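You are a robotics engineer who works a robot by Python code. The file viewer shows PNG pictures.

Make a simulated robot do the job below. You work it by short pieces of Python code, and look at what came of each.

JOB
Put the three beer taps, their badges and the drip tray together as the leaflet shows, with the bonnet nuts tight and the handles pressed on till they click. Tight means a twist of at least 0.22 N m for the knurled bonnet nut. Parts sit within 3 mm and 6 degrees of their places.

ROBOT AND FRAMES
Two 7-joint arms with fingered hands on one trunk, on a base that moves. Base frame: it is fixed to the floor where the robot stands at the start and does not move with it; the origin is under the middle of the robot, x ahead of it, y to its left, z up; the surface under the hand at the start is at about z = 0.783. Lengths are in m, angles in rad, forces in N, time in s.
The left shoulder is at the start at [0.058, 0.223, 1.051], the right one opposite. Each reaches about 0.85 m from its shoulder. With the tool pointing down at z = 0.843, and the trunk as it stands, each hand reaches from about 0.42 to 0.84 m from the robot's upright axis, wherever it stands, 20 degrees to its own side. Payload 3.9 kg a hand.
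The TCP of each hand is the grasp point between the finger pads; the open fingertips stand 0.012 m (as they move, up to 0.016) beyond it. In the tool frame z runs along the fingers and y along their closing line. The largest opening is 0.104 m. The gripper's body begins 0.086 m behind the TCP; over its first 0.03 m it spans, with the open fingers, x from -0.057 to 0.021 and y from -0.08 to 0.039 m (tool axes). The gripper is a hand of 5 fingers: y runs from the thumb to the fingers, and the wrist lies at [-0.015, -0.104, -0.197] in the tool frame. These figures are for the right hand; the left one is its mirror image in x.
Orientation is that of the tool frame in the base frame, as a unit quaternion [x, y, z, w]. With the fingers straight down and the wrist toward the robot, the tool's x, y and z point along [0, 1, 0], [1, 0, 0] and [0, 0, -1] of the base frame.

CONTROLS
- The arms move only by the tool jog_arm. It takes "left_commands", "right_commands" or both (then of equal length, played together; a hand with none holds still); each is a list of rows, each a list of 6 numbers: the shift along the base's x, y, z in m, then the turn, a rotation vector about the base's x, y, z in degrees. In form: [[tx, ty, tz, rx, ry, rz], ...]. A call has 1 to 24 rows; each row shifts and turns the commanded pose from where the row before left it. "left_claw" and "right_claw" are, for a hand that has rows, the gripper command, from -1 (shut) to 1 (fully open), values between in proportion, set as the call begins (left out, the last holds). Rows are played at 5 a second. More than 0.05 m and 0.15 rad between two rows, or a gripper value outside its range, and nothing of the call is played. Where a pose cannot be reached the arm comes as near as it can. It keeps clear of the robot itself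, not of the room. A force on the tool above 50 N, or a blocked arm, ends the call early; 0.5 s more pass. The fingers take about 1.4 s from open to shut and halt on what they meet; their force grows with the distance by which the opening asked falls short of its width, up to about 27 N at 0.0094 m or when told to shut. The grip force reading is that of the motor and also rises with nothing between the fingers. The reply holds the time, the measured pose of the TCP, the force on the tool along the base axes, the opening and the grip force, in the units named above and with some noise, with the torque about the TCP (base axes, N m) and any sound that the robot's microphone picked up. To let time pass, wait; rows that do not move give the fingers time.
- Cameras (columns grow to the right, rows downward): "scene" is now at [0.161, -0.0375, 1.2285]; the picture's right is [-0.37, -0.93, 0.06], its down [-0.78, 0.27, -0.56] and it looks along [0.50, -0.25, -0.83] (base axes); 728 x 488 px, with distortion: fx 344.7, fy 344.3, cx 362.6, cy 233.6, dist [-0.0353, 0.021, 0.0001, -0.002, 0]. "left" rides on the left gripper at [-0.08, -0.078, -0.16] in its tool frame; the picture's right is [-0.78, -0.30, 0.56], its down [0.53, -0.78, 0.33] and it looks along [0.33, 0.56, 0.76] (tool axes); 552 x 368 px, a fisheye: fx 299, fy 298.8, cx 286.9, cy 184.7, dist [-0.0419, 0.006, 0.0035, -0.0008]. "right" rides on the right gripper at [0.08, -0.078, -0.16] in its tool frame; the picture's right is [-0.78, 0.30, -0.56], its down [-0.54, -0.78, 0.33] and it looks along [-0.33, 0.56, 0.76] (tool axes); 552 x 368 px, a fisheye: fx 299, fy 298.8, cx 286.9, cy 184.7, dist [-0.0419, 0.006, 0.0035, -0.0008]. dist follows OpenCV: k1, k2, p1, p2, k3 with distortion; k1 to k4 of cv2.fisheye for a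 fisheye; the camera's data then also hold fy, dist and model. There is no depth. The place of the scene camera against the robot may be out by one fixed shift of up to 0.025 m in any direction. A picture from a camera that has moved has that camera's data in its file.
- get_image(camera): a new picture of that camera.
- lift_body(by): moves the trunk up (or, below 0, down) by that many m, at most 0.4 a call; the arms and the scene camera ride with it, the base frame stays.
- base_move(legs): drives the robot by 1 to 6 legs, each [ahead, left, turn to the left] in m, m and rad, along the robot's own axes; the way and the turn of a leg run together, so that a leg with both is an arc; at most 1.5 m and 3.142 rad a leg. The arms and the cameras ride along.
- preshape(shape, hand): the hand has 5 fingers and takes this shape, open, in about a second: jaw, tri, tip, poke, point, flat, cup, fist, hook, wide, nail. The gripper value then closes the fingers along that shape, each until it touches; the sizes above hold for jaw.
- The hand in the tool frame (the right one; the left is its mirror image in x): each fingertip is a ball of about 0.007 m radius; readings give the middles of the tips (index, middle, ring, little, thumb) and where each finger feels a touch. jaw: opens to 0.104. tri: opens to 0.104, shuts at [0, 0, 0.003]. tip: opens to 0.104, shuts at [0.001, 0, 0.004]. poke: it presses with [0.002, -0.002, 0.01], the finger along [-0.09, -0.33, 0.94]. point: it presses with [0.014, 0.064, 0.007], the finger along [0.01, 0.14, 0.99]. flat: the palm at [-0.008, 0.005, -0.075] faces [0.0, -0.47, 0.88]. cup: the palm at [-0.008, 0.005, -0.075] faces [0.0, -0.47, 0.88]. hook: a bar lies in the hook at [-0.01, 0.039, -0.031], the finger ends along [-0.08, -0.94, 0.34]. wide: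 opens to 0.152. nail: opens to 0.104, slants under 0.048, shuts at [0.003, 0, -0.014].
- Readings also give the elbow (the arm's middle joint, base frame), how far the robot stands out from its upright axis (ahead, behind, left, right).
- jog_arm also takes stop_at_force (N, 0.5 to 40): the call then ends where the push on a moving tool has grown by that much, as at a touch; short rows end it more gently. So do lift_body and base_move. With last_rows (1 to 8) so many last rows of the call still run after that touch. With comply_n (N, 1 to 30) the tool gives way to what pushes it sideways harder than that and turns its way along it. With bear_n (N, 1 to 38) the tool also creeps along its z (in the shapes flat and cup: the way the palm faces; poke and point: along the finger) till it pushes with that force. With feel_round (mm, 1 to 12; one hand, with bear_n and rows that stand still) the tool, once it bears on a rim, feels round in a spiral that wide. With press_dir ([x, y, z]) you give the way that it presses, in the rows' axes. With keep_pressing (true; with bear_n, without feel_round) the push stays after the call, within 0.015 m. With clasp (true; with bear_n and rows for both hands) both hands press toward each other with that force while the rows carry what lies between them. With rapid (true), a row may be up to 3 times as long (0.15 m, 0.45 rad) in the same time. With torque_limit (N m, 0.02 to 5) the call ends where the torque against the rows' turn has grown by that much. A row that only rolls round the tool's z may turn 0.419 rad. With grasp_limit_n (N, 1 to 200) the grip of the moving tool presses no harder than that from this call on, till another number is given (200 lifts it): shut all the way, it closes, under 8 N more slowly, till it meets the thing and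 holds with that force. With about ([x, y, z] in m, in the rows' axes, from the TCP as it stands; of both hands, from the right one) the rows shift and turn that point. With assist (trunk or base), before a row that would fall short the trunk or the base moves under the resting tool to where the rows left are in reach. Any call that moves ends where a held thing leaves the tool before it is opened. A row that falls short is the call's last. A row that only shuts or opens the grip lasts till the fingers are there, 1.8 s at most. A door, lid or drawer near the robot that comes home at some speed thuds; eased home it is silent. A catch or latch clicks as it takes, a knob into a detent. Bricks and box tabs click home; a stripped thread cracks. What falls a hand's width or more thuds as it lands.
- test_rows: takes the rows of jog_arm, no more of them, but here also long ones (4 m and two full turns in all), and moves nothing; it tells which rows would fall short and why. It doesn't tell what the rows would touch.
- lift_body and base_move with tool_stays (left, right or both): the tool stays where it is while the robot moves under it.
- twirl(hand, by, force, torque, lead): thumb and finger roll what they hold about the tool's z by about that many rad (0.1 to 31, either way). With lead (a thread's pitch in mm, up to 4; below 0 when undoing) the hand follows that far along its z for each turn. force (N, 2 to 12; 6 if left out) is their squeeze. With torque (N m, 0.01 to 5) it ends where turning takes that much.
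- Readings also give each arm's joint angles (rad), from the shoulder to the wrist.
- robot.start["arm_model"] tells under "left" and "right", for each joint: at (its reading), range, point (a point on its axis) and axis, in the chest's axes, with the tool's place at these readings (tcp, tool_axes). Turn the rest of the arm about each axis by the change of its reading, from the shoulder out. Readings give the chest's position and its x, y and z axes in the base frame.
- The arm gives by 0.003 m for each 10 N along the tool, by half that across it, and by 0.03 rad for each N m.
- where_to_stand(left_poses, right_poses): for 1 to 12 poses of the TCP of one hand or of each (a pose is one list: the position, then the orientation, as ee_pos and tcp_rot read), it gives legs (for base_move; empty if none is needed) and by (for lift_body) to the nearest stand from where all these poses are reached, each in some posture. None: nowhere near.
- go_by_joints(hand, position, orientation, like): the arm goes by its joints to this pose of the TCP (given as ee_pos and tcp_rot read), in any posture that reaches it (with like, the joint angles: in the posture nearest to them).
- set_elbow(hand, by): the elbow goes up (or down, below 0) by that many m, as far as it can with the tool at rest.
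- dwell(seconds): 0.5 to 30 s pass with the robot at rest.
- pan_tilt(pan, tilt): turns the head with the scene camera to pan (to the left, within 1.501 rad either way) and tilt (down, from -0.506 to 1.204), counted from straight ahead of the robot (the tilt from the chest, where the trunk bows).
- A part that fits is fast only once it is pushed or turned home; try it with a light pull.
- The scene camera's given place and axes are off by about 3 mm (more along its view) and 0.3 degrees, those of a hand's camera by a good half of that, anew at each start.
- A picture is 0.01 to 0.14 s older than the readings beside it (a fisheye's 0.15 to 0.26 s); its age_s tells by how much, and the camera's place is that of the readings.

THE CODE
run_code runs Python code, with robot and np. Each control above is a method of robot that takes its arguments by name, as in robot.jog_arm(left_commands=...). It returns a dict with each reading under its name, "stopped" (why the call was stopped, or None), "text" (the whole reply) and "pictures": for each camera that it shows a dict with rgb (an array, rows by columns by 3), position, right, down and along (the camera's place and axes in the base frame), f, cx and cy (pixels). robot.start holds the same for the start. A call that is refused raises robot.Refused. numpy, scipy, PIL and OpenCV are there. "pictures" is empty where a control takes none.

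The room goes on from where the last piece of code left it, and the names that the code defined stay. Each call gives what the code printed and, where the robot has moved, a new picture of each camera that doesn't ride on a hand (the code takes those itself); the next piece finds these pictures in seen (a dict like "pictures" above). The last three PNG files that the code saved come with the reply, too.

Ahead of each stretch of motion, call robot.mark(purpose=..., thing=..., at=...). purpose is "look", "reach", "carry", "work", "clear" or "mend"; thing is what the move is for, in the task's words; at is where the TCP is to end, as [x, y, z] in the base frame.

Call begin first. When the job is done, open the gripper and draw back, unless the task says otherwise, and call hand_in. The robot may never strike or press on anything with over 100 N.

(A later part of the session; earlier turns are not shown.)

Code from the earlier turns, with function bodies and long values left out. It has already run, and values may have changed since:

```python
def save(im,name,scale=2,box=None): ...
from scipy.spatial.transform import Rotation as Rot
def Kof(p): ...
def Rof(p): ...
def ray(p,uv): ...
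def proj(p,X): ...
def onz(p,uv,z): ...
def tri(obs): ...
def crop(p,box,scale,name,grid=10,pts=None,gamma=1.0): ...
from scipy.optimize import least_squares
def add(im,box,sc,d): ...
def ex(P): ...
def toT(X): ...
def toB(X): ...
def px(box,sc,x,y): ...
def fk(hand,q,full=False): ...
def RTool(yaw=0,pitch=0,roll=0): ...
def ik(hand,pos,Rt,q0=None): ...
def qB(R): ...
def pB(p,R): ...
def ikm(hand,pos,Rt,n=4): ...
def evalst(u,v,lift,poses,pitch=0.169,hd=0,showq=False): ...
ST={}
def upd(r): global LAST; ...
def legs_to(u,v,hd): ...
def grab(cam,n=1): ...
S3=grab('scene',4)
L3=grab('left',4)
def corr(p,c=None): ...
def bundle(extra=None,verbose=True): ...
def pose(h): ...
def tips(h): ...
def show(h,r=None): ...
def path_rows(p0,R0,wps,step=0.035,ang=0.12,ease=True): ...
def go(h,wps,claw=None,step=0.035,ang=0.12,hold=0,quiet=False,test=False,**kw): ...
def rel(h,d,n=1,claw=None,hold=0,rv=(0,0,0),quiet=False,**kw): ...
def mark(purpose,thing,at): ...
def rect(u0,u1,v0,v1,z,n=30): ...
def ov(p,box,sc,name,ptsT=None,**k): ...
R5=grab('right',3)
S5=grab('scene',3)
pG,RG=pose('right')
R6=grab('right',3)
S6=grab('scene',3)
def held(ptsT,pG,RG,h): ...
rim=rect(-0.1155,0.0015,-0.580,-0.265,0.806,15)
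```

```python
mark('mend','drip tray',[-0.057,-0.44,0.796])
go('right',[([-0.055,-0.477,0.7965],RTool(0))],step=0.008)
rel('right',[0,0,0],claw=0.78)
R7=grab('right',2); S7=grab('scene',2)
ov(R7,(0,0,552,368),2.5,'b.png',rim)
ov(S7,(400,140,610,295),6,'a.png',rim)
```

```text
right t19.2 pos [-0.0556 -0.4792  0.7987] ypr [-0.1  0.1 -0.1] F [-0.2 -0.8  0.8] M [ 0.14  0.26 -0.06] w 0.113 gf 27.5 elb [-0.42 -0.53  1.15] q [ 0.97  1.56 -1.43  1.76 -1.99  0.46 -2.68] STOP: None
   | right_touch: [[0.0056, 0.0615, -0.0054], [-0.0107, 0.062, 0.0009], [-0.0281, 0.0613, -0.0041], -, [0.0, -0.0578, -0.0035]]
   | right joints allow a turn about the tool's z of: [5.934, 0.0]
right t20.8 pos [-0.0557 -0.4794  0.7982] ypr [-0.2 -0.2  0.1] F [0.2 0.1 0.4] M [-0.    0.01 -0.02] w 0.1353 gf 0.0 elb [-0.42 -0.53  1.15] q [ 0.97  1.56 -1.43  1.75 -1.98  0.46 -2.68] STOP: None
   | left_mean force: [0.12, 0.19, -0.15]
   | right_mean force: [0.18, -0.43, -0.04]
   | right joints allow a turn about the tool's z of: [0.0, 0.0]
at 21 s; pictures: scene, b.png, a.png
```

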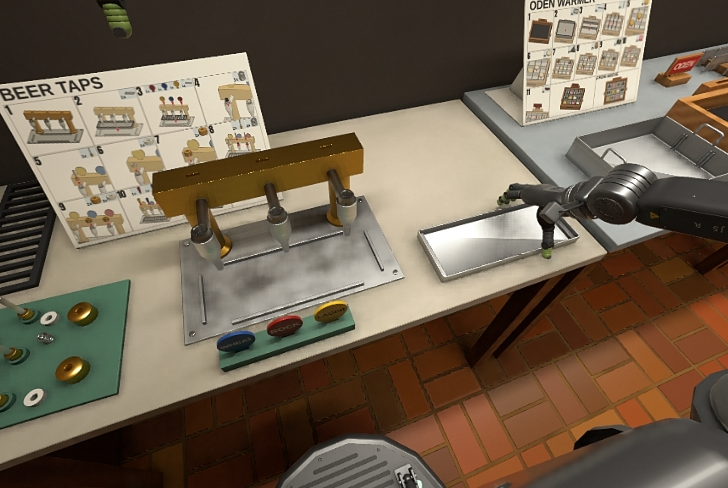

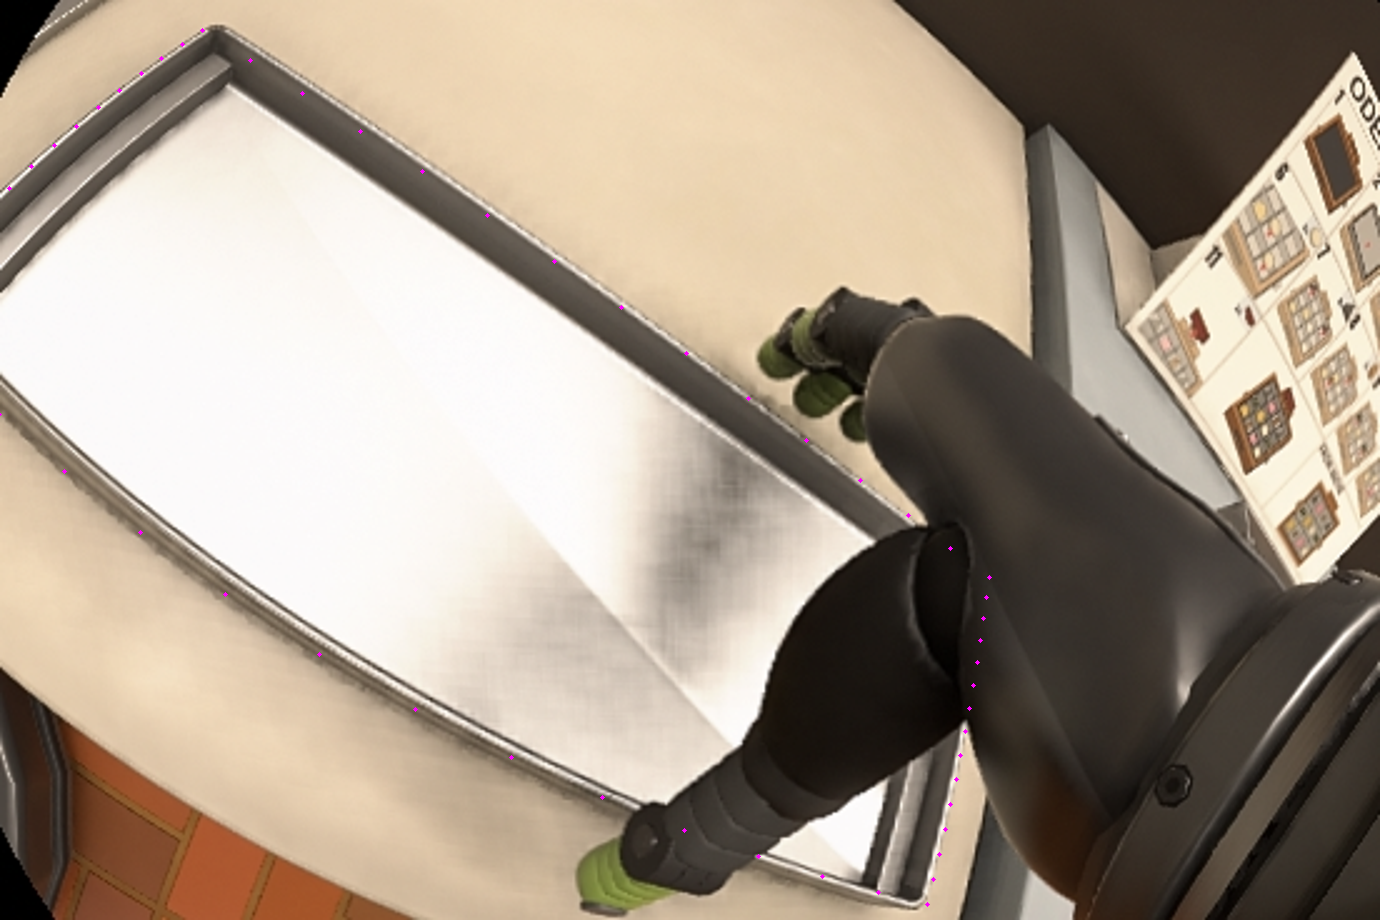

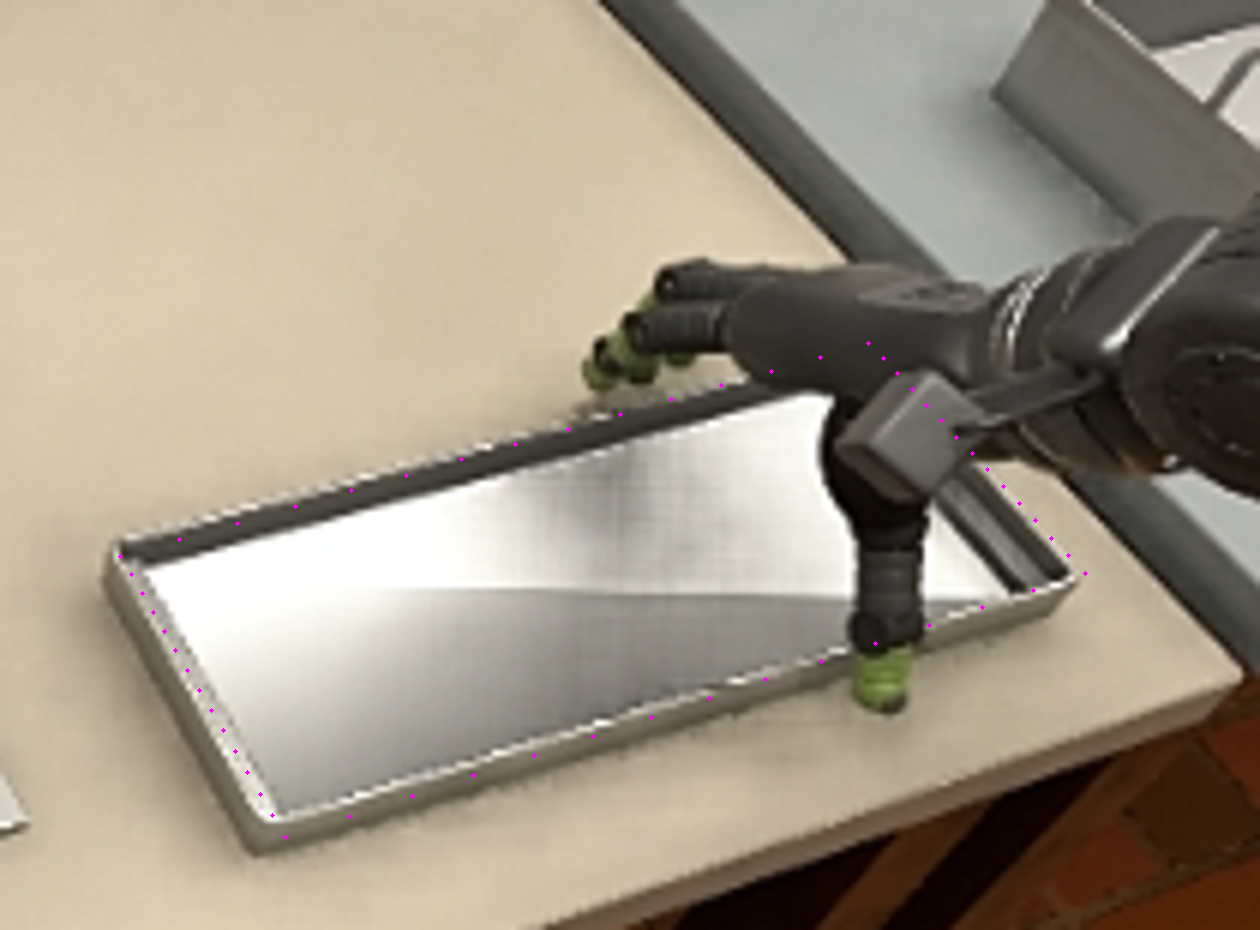

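```python
go('right',[([-0.055,-0.433,0.7965],RTool(-1))],step=0.02)
rel('right',[0,0,0],claw=-1)
mark('carry','drip tray',[-0.002,-0.16,0.812])
pG,RG=pose('right')
rel('right',[0.006,0.004,0.028],n=4,hold=3)
R6=grab('right',3); S6=grab('scene',3)
def trayrim(u,v,z,yaw=0,roll=0,n=15,L=0.316,W=0.117):
    return rect(-W/2,W/2,-L/2,L/2,0,n)@Rot.from_euler('zx',[yaw,roll],degrees=True).as_matrix().T+[u,v,z]
rim=trayrim(-0.0548,-0.420,0.806,-1.2)
ov(R6,(0,0,552,368),2.5,'b.png',held(rim,pG,RG,'right'))
ov(S6,(400,140,610,295),6,'a.png',held(rim,pG,RG,'right'))
```

```text
right t22.0 pos [-0.0571 -0.4326  0.794 ] ypr [-0.7  0.2  0. ] F [-0.6 -0.6 -0.4] M [ 0.01  0.01 -0.04] w 0.1354 gf 0.1 elb [-0.41 -0.53  1.14] q [ 0.95  1.53 -1.42  1.88 -2.27  0.53 -2.37] STOP: None
   | right joints allow a turn about the tool's z of: [5.76, 0.0]
right t23.8 pos [-0.0569 -0.4329  0.7954] ypr [-0.6 -0.   0. ] F [-1.6 -1.2  2. ] M [-0.    0.03  0.09] w 0.1188 gf 27.2 elb [-0.41 -0.53  1.14] q [ 0.95  1.53 -1.42  1.88 -2.26  0.53 -2.38] STOP: None
   | left_mean force: [-0.14, 0.2, 0.15]
   | right_mean force: [-0.16, 0.06, 0.64]
   | right_touch: [[0.0064, 0.0622, -0.0065], [-0.0116, 0.0619, -0.0002], [-0.0275, 0.0605, -0.0051], -, [0.0, -0.0573, -0.0061]]
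   | right joints allow a turn about the tool's z of: [5.76, 0.0]
right t25.3 pos [-0.0482 -0.4291  0.8229] ypr [-0.7  0.4 -0.1] F [ 0.5 -0.4 -3.7] M [-0.02  0.04  0.  ] w 0.1167 gf 26.7 elb [-0.42 -0.53  1.14] q [ 0.99  1.55 -1.37  1.92 -2.2   0.6  -2.42] STOP: None
   | left_mean force: [-0.32, 0.4, -0.08]
   | right_mean force: [-0.27, -0.29, -3.69]
   | right_touch: [[0.006, 0.0633, -0.0055], [-0.0105, 0.0636, 0.0002], [-0.0272, 0.0631, -0.0059], -, [0.0014, -0.0569, -0.0052]]
   | right joints allow a turn about the tool's z of: [5.934, -0.175]
at 25 s; pictures: scene, b.png, a.png
```

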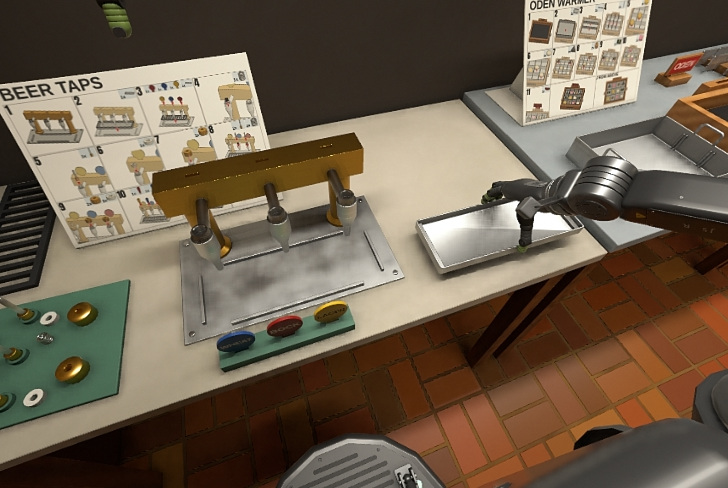

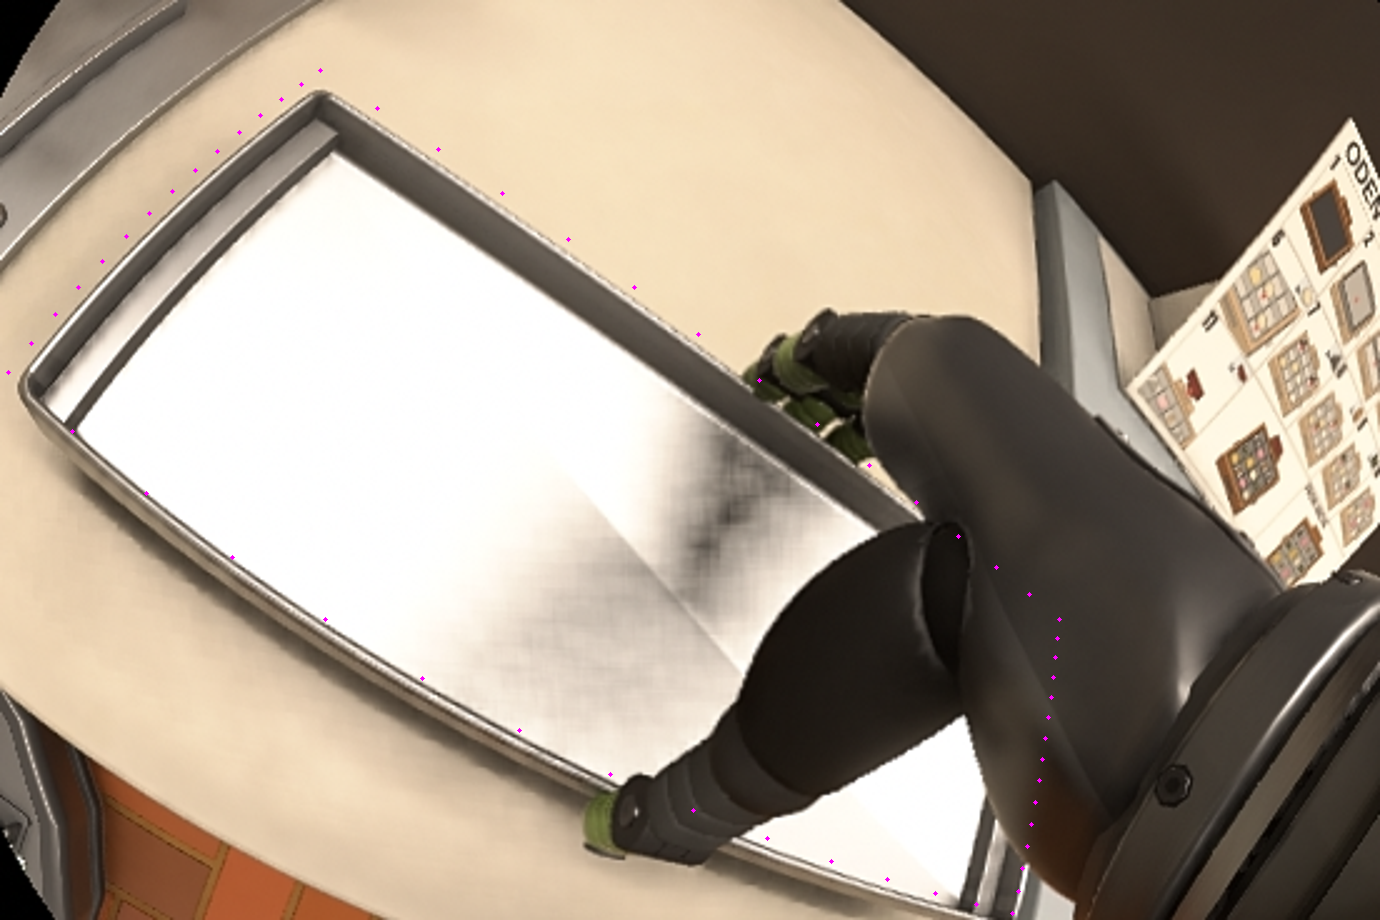

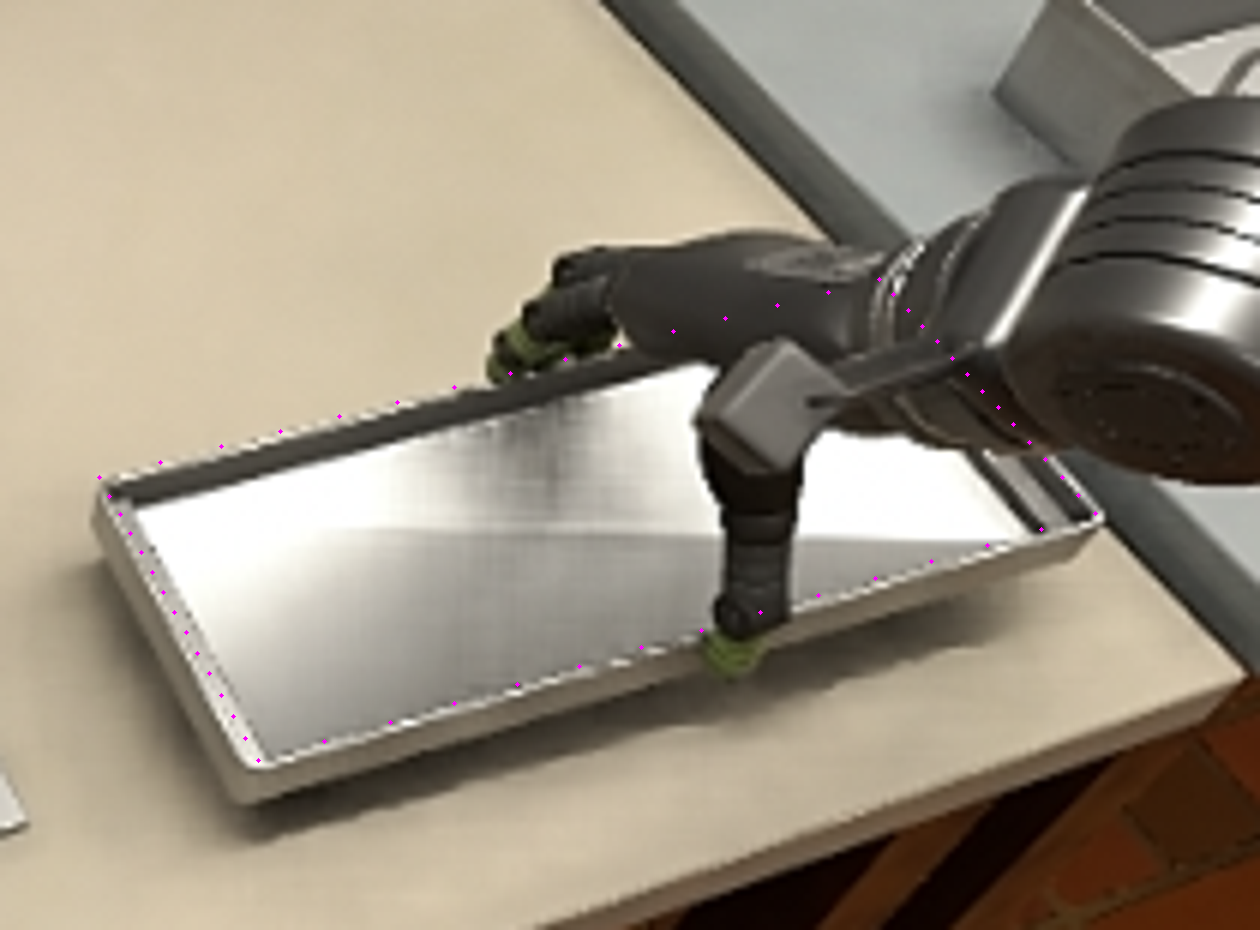

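```python
def fit_rigid(obs,model,x0,prior=None):
    "obs: list of (picture,key,uv); model: dict key->local point; returns T-frame pose (xyz, rotvec)"
    def f(x):
        R=Rot.from_rotvec(x[3:]).as_matrix(); r=[proj(corr(p),toB(x[:3]+R@np.array(model[k])))-np.array(uv) for p,k,uv in obs]
        r=np.concatenate(r)
        return r if prior is None else np.r_[r,prior(x)]
    s=least_squares(f,np.array(x0,float),x_scale=0.001); print('fit',s.x[:3],np.degrees(s.x[3:]),'res',np.round(s.fun,1)); return s.x
TM=dict(BL=[.0585,.158,0],FL=[-.0585,.158,0],FR=[-.0585,-.158,0],BR=[.0585,-.158,0])
b=(400,140)
x=fit_rigid([(R6,'BL',px((0,0),2.5,320,89)),(R6,'FL',px((0,0),2.5,18,388)),(S6,'BL',px(b,6,98,482)),(S6,'FL',px(b,6,243,771)),(S6,'FR',px(b,6,1106,516))],TM,[-0.047,-0.416,0.83,0,0,0])
p,R=pose('right'); tr_off=R.T@(x[:3]-p); tr_R=R.T@Rot.from_rotvec(x[3:]).as_matrix(); print(tr_off)
Rh=RTool(-0.7-np.degrees(x[5]))
go('right',[([-0.004,-0.35,0.833],Rh),([0.0,-0.175,0.828],Rh)],step=0.025,hold=2)
R8=grab('right',3); S8=grab('scene',3)
p,R=pose('right'); rim=rect(-.0585,.0585,-.158,.158,0,15)@(R@tr_R).T+p+R@tr_off
ov(R8,(0,0,552,368),2.5,'b.png',rim)
ov(S8,(180,130,480,360),4.5,'a.png',rim)
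```

```text
fit [-0.048  -0.4162  0.8317] [-2.4779 -1.5333 -2.2438] res [-0.  -0.3  0.3 -0.4  0.   1.   0.8  0.8  0.2  0.2]
[ 0.0129  0.0001 -0.0088]
right t28.2 pos [ 0.0002 -0.1747  0.8293] ypr [ 1.2 -0.2 -0. ] F [ 0.1 -1.2 -4.4] M [-0.06 -0.   -0.04] w 0.1168 gf 26.8 elb [-0.26 -0.45  1.05] q [ 1.07  0.92 -1.35  2.05 -2.56  1.25 -1.95] STOP: None
   | left_mean force: [0.11, -0.04, -0.16]
   | right_mean force: [0.2, -0.17, -3.36]
   | right_touch: [[0.0068, 0.0634, -0.0055], [-0.0107, 0.0628, -0.0001], [-0.0279, 0.0633, -0.0048], -, [-0.0002, -0.0575, -0.0056]]
   | right joints allow a turn about the tool's z of: [5.411, -0.698]
at 28 s; pictures: scene, b.png, a.png
```

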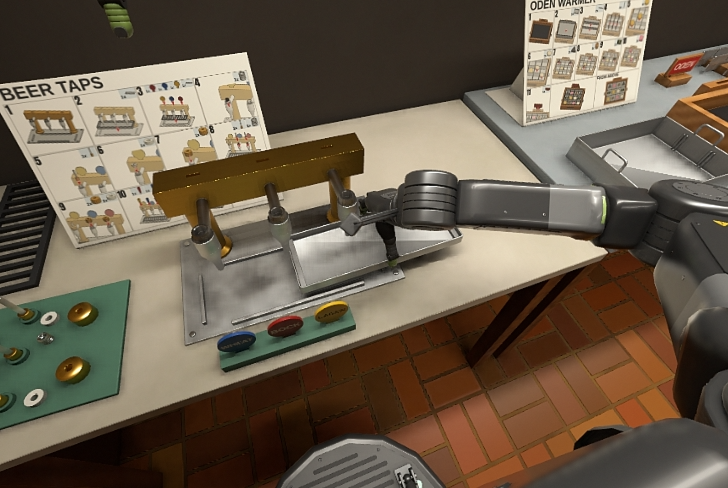

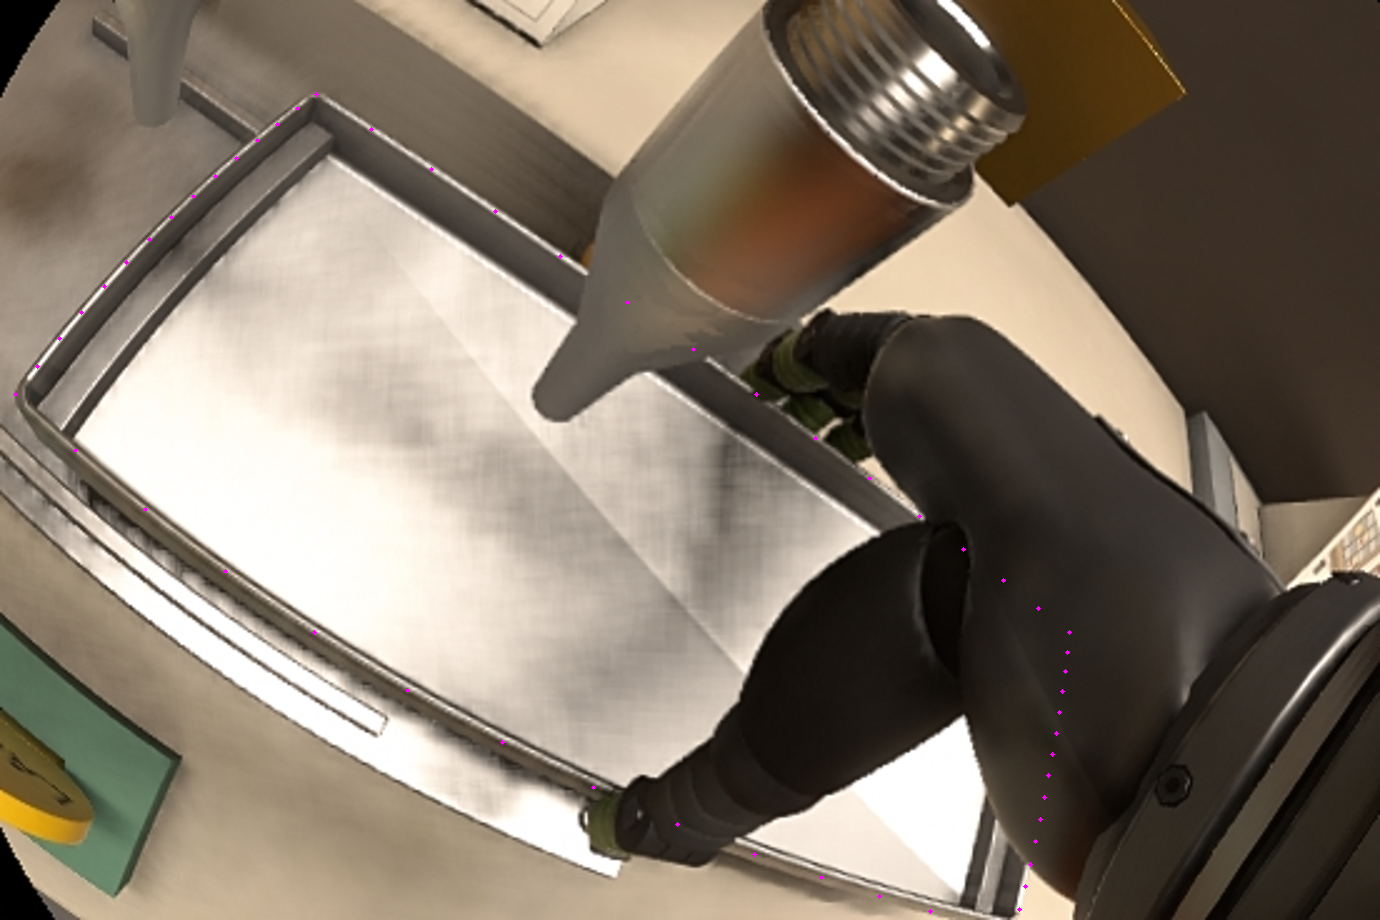

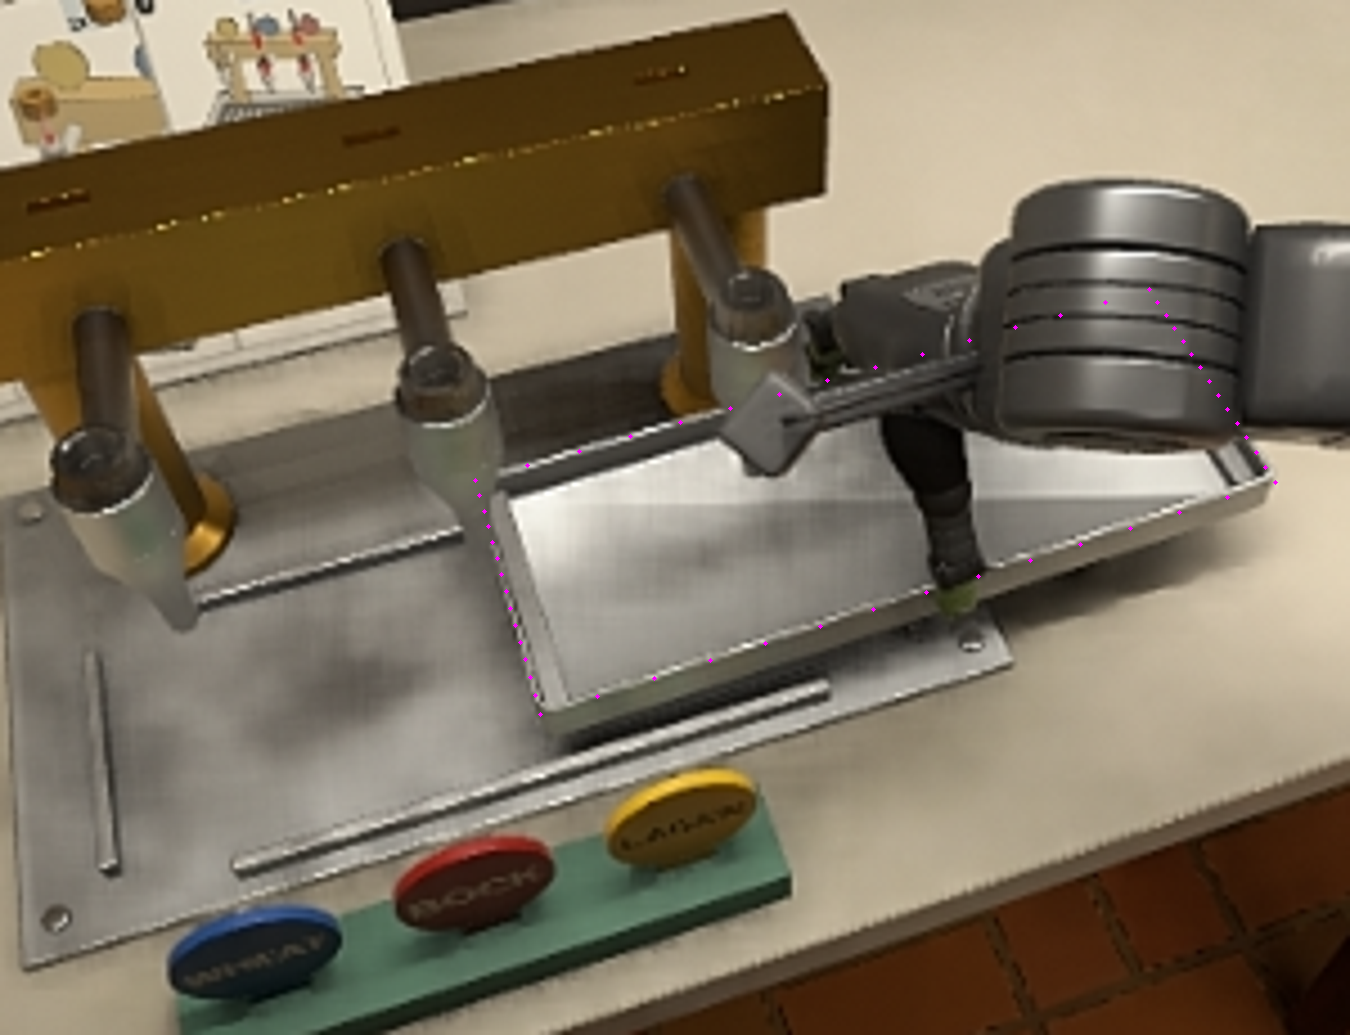

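```python
rails=np.vstack([rect(-0.0655,-0.0605,-0.12,0.12,0.796,8),rect(0.0605,0.0655,-0.12,0.12,0.796,8),rect(-0.05,0.05,0.160,0.165,0.796,5),rect(-0.05,0.05,-0.165,-0.160,0.796,5)])
ov(R8,(0,0,200,368),4,'b.png',rails)
ov(S3,(170,190,420,360),5.5,'a.png',rails)
ov(L3,(350,170,552,368),6,'c.png',rails)
```

```text
at 28 s; pictures: b.png, a.png, c.png
```

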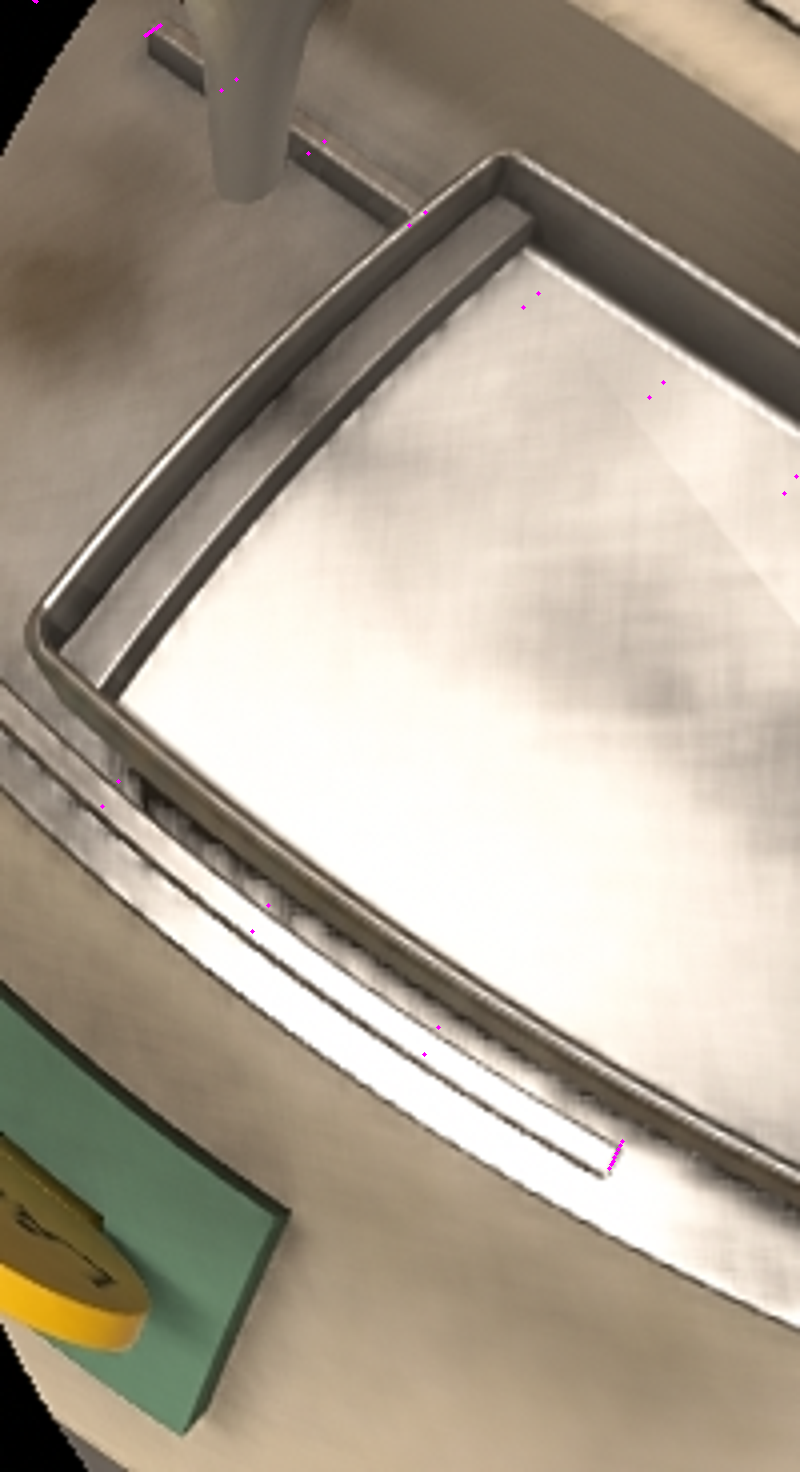

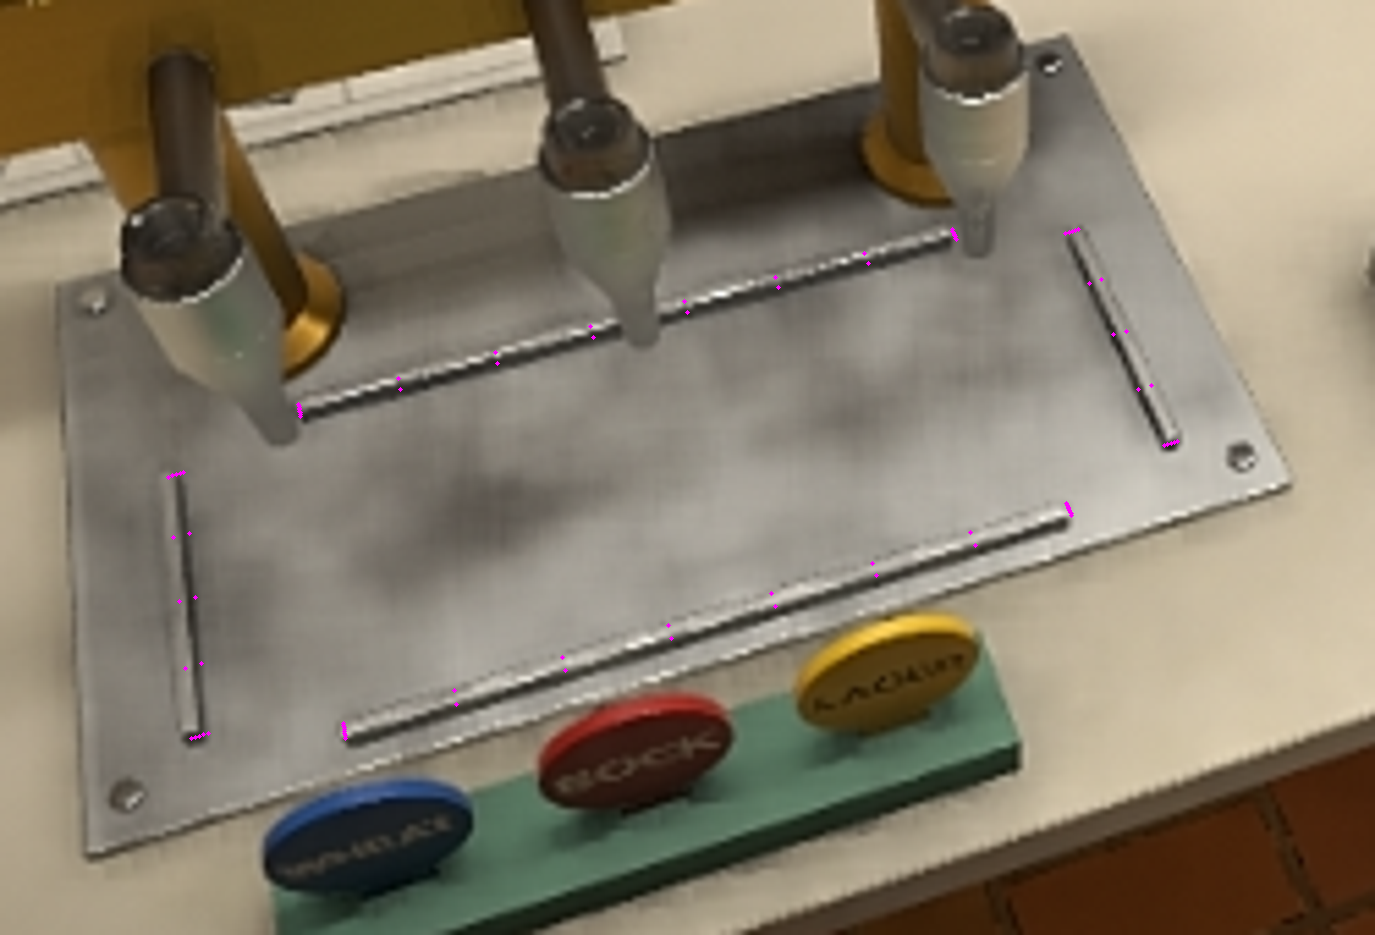

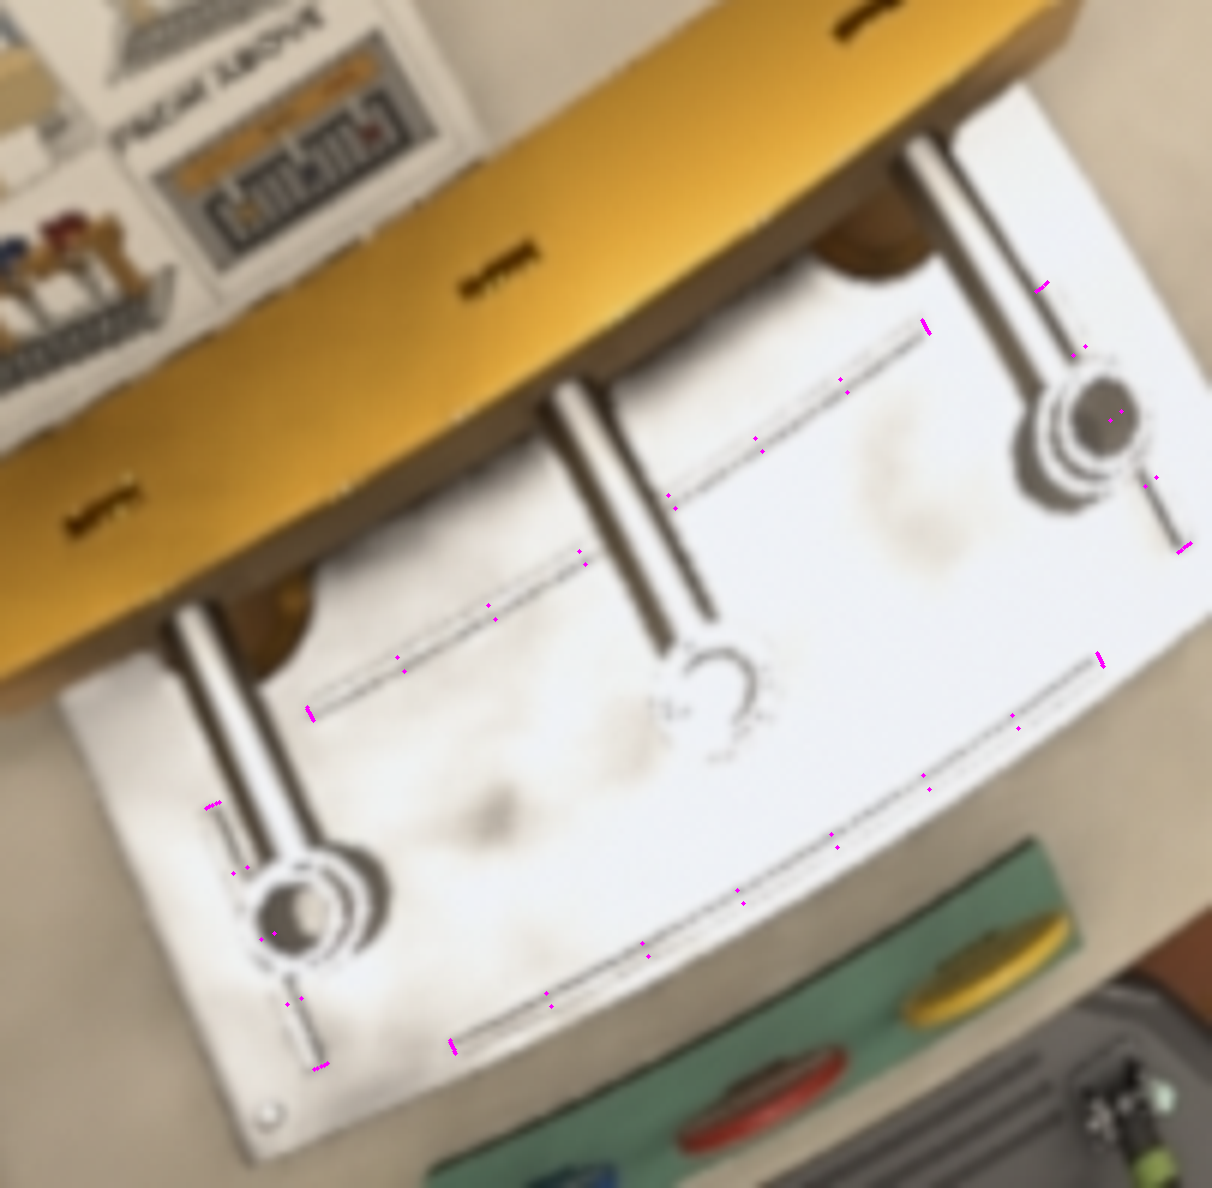

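```python
go('right',[([0.0,-0.159,0.822],RTool(1.5)),([0.0,-0.158,0.8075],RTool(1.5))],step=0.007,hold=2)
```

```text
right t29.9 pos [-0.0013 -0.157   0.8112] ypr [ 1.9 -0.  -0.3] F [-2.8  0.2  6.8] M [-0.08  0.29 -0.06] w 0.117 gf 27.0 elb [-0.25 -0.44  1.04] q [ 1.05  0.86 -1.37  2.02 -2.61  1.25 -1.92] STOP: None
   | left_mean force: [0.36, 0.08, -0.23]
   | right_mean force: [-2.45, 1.15, 6.06]
   | right_touch: [[0.0052, 0.0626, -0.0065], [-0.0114, 0.0619, -0.0002], [-0.0281, 0.0632, -0.0046], -, [-0.0003, -0.0581, -0.0053]]
   | right joints allow a turn about the tool's z of: [5.411, -0.698]
at 30 s; pictures: scene
```

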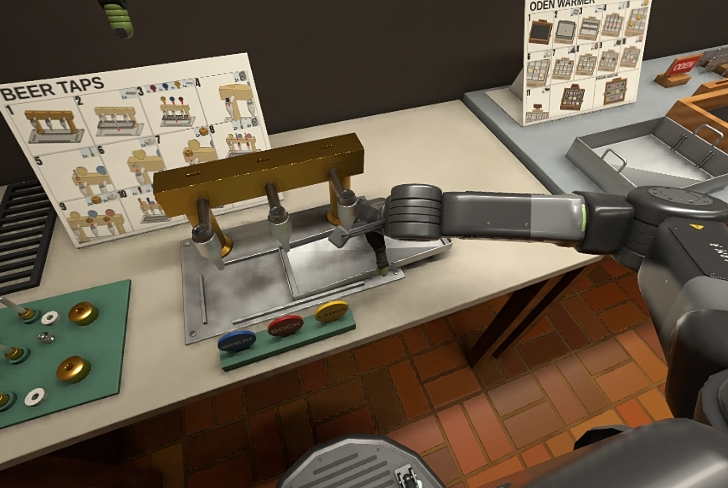

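```python
rel('right',[0,0,0.002],claw=0.74,hold=1)
R9=grab('right',3); S9=grab('scene',3)
rim=trayrim(0,-0.144,0.8175,0,-2.5)
ov(R9,(0,0,552,368),2.5,'b.png',rim)
ov(S9,(230,170,480,360),5.5,'a.png',rim)
print(tips('right'))
```

```text
right t30.8 pos [-0.0002 -0.1569  0.808 ] ypr [ 1.8  0.1 -0.2] F [0.  0.  0.3] M [ 0.01 -0.01  0.03] w 0.1276 gf 0.1 elb [-0.25 -0.44  1.04] q [ 1.04  0.86 -1.37  2.02 -2.63  1.24 -1.92] STOP: None
   | right joints allow a turn about the tool's z of: [5.411, -0.698]
[[ 0.0728 -0.149   0.8135]
 [ 0.0722 -0.1657  0.8125]
 [ 0.072  -0.1827  0.8149]
 [ 0.0656 -0.198   0.8327]
 [-0.0686 -0.1584  0.8106]]
at 31 s; pictures: scene, b.png, a.png
```

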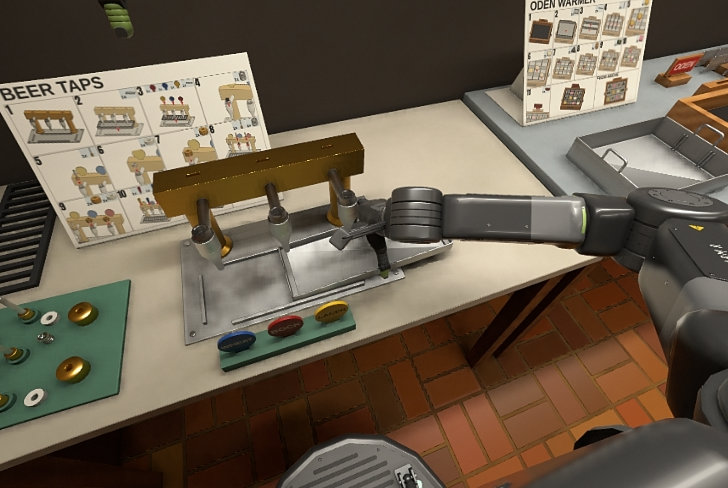

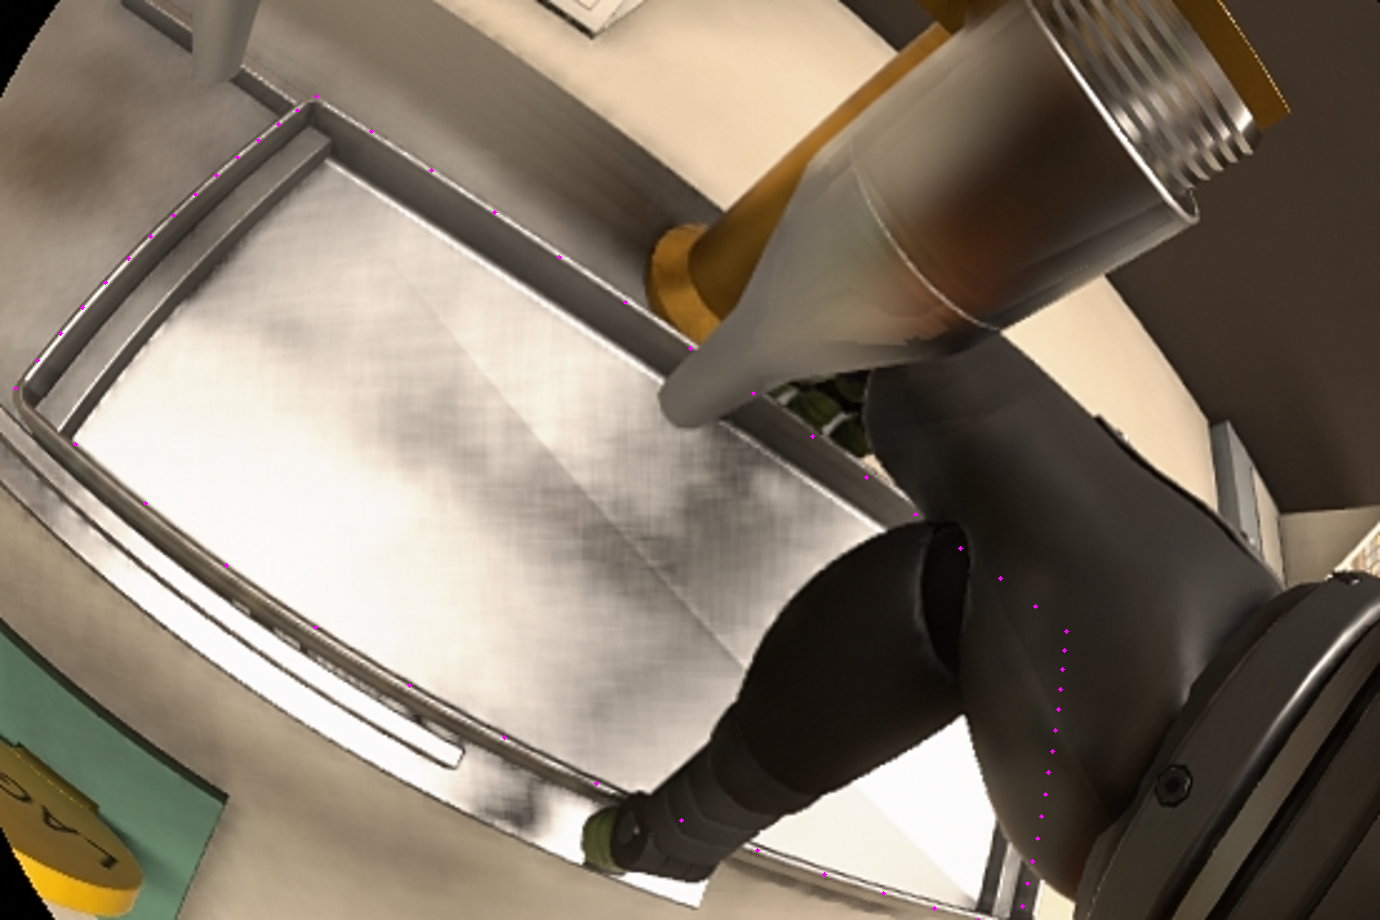

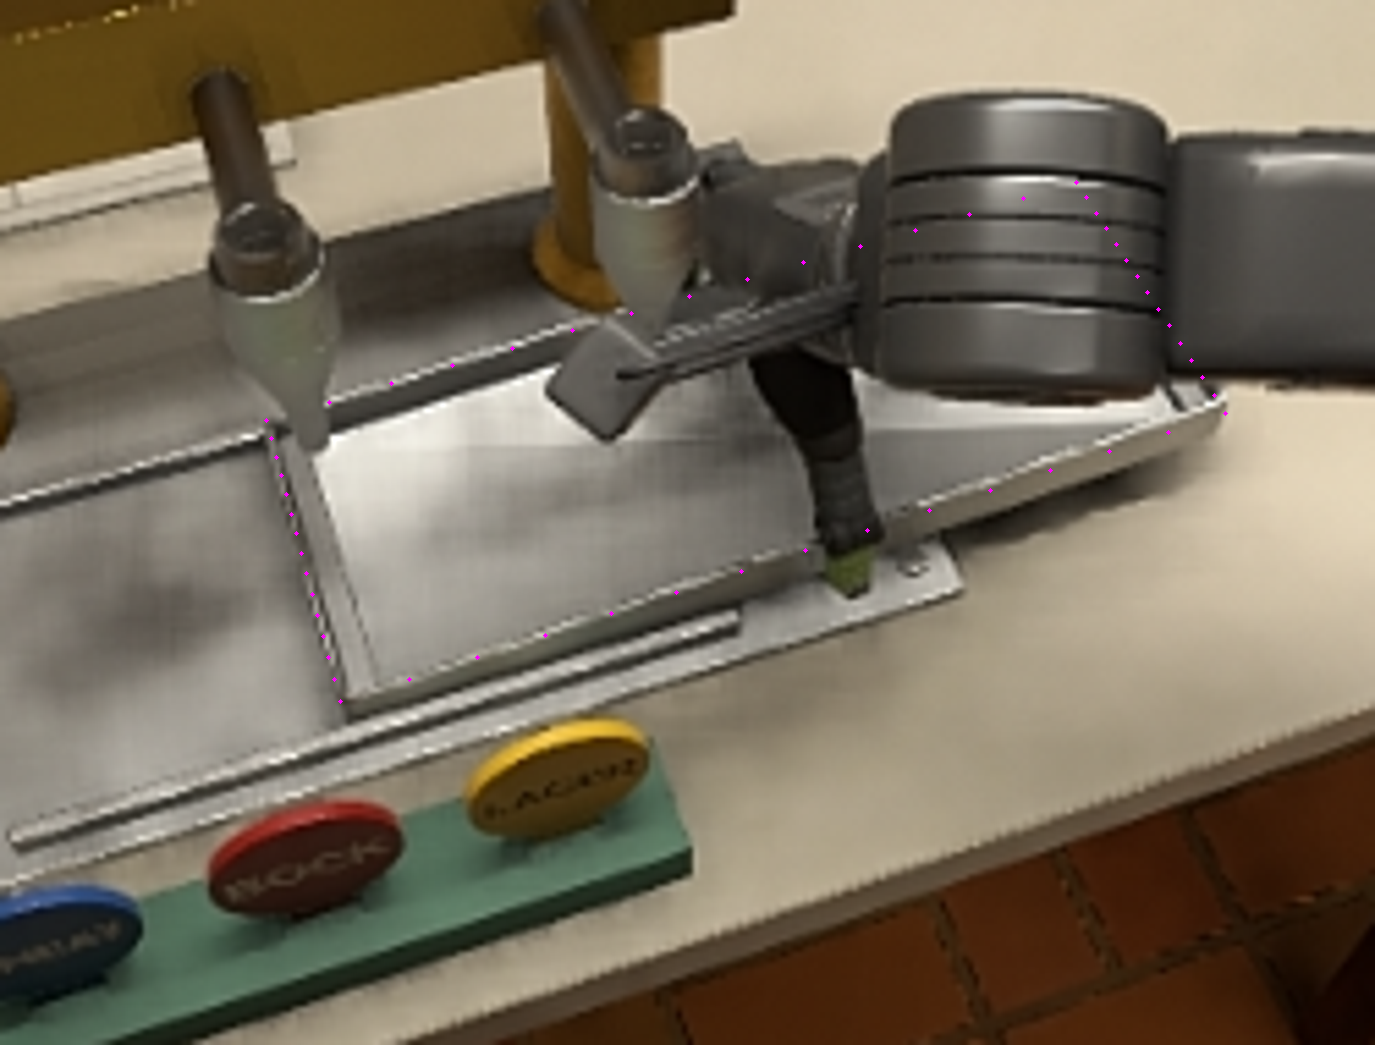

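```python
mark('work','drip tray',[0,-0.172,0.814])
go('right',[([-0.001,-0.20,0.816],RTool(0)),([-0.001,-0.325,0.818],RTool(-2))],claw=0.78,step=0.035)
go('right',[([-0.001,-0.322,0.816],RTool(-2))],claw=0.0,hold=3)
print(tips('right'))
R10=grab('right',2)
ov(R10,(0,0,552,368),2.5,'b.png',np.vstack([rim,tips('right')]))
```

```text
right t32.6 pos [-0.0016 -0.3262  0.8177] ypr [-2.  -0.3  0.2] F [-0.1 -0.3  0.2] M [ 0.   -0.03 -0.02] w 0.1353 gf 0.0 elb [-0.34 -0.51  1.09] q [ 1.02  1.26 -1.32  1.95 -2.4   0.9  -2.17] STOP: None
   | right joints allow a turn about the tool's z of: [5.585, -0.349]
right t33.8 pos [ 0.0001 -0.3221  0.815 ] ypr [-2.   0.2  0.1] F [-0.3  0.1 -0.2] M [-0.    0.01  0.  ] w 0.08 gf 4.3 elb [-0.34 -0.51  1.1 ] q [ 1.01  1.26 -1.32  1.96 -2.42  0.9  -2.14] STOP: None
   | left_mean force: [0.21, 0.02, -0.09]
   | right_mean force: [0.15, -0.01, 0.42]
   | right joints allow a turn about the tool's z of: [5.585, -0.349]
[[ 0.0456 -0.317   0.8115]
 [ 0.0462 -0.3349  0.8113]
 [ 0.0454 -0.3518  0.8153]
 [ 0.0481 -0.3675  0.8298]
 [-0.0491 -0.3204  0.8118]]
at 34 s; pictures: scene, b.png
```

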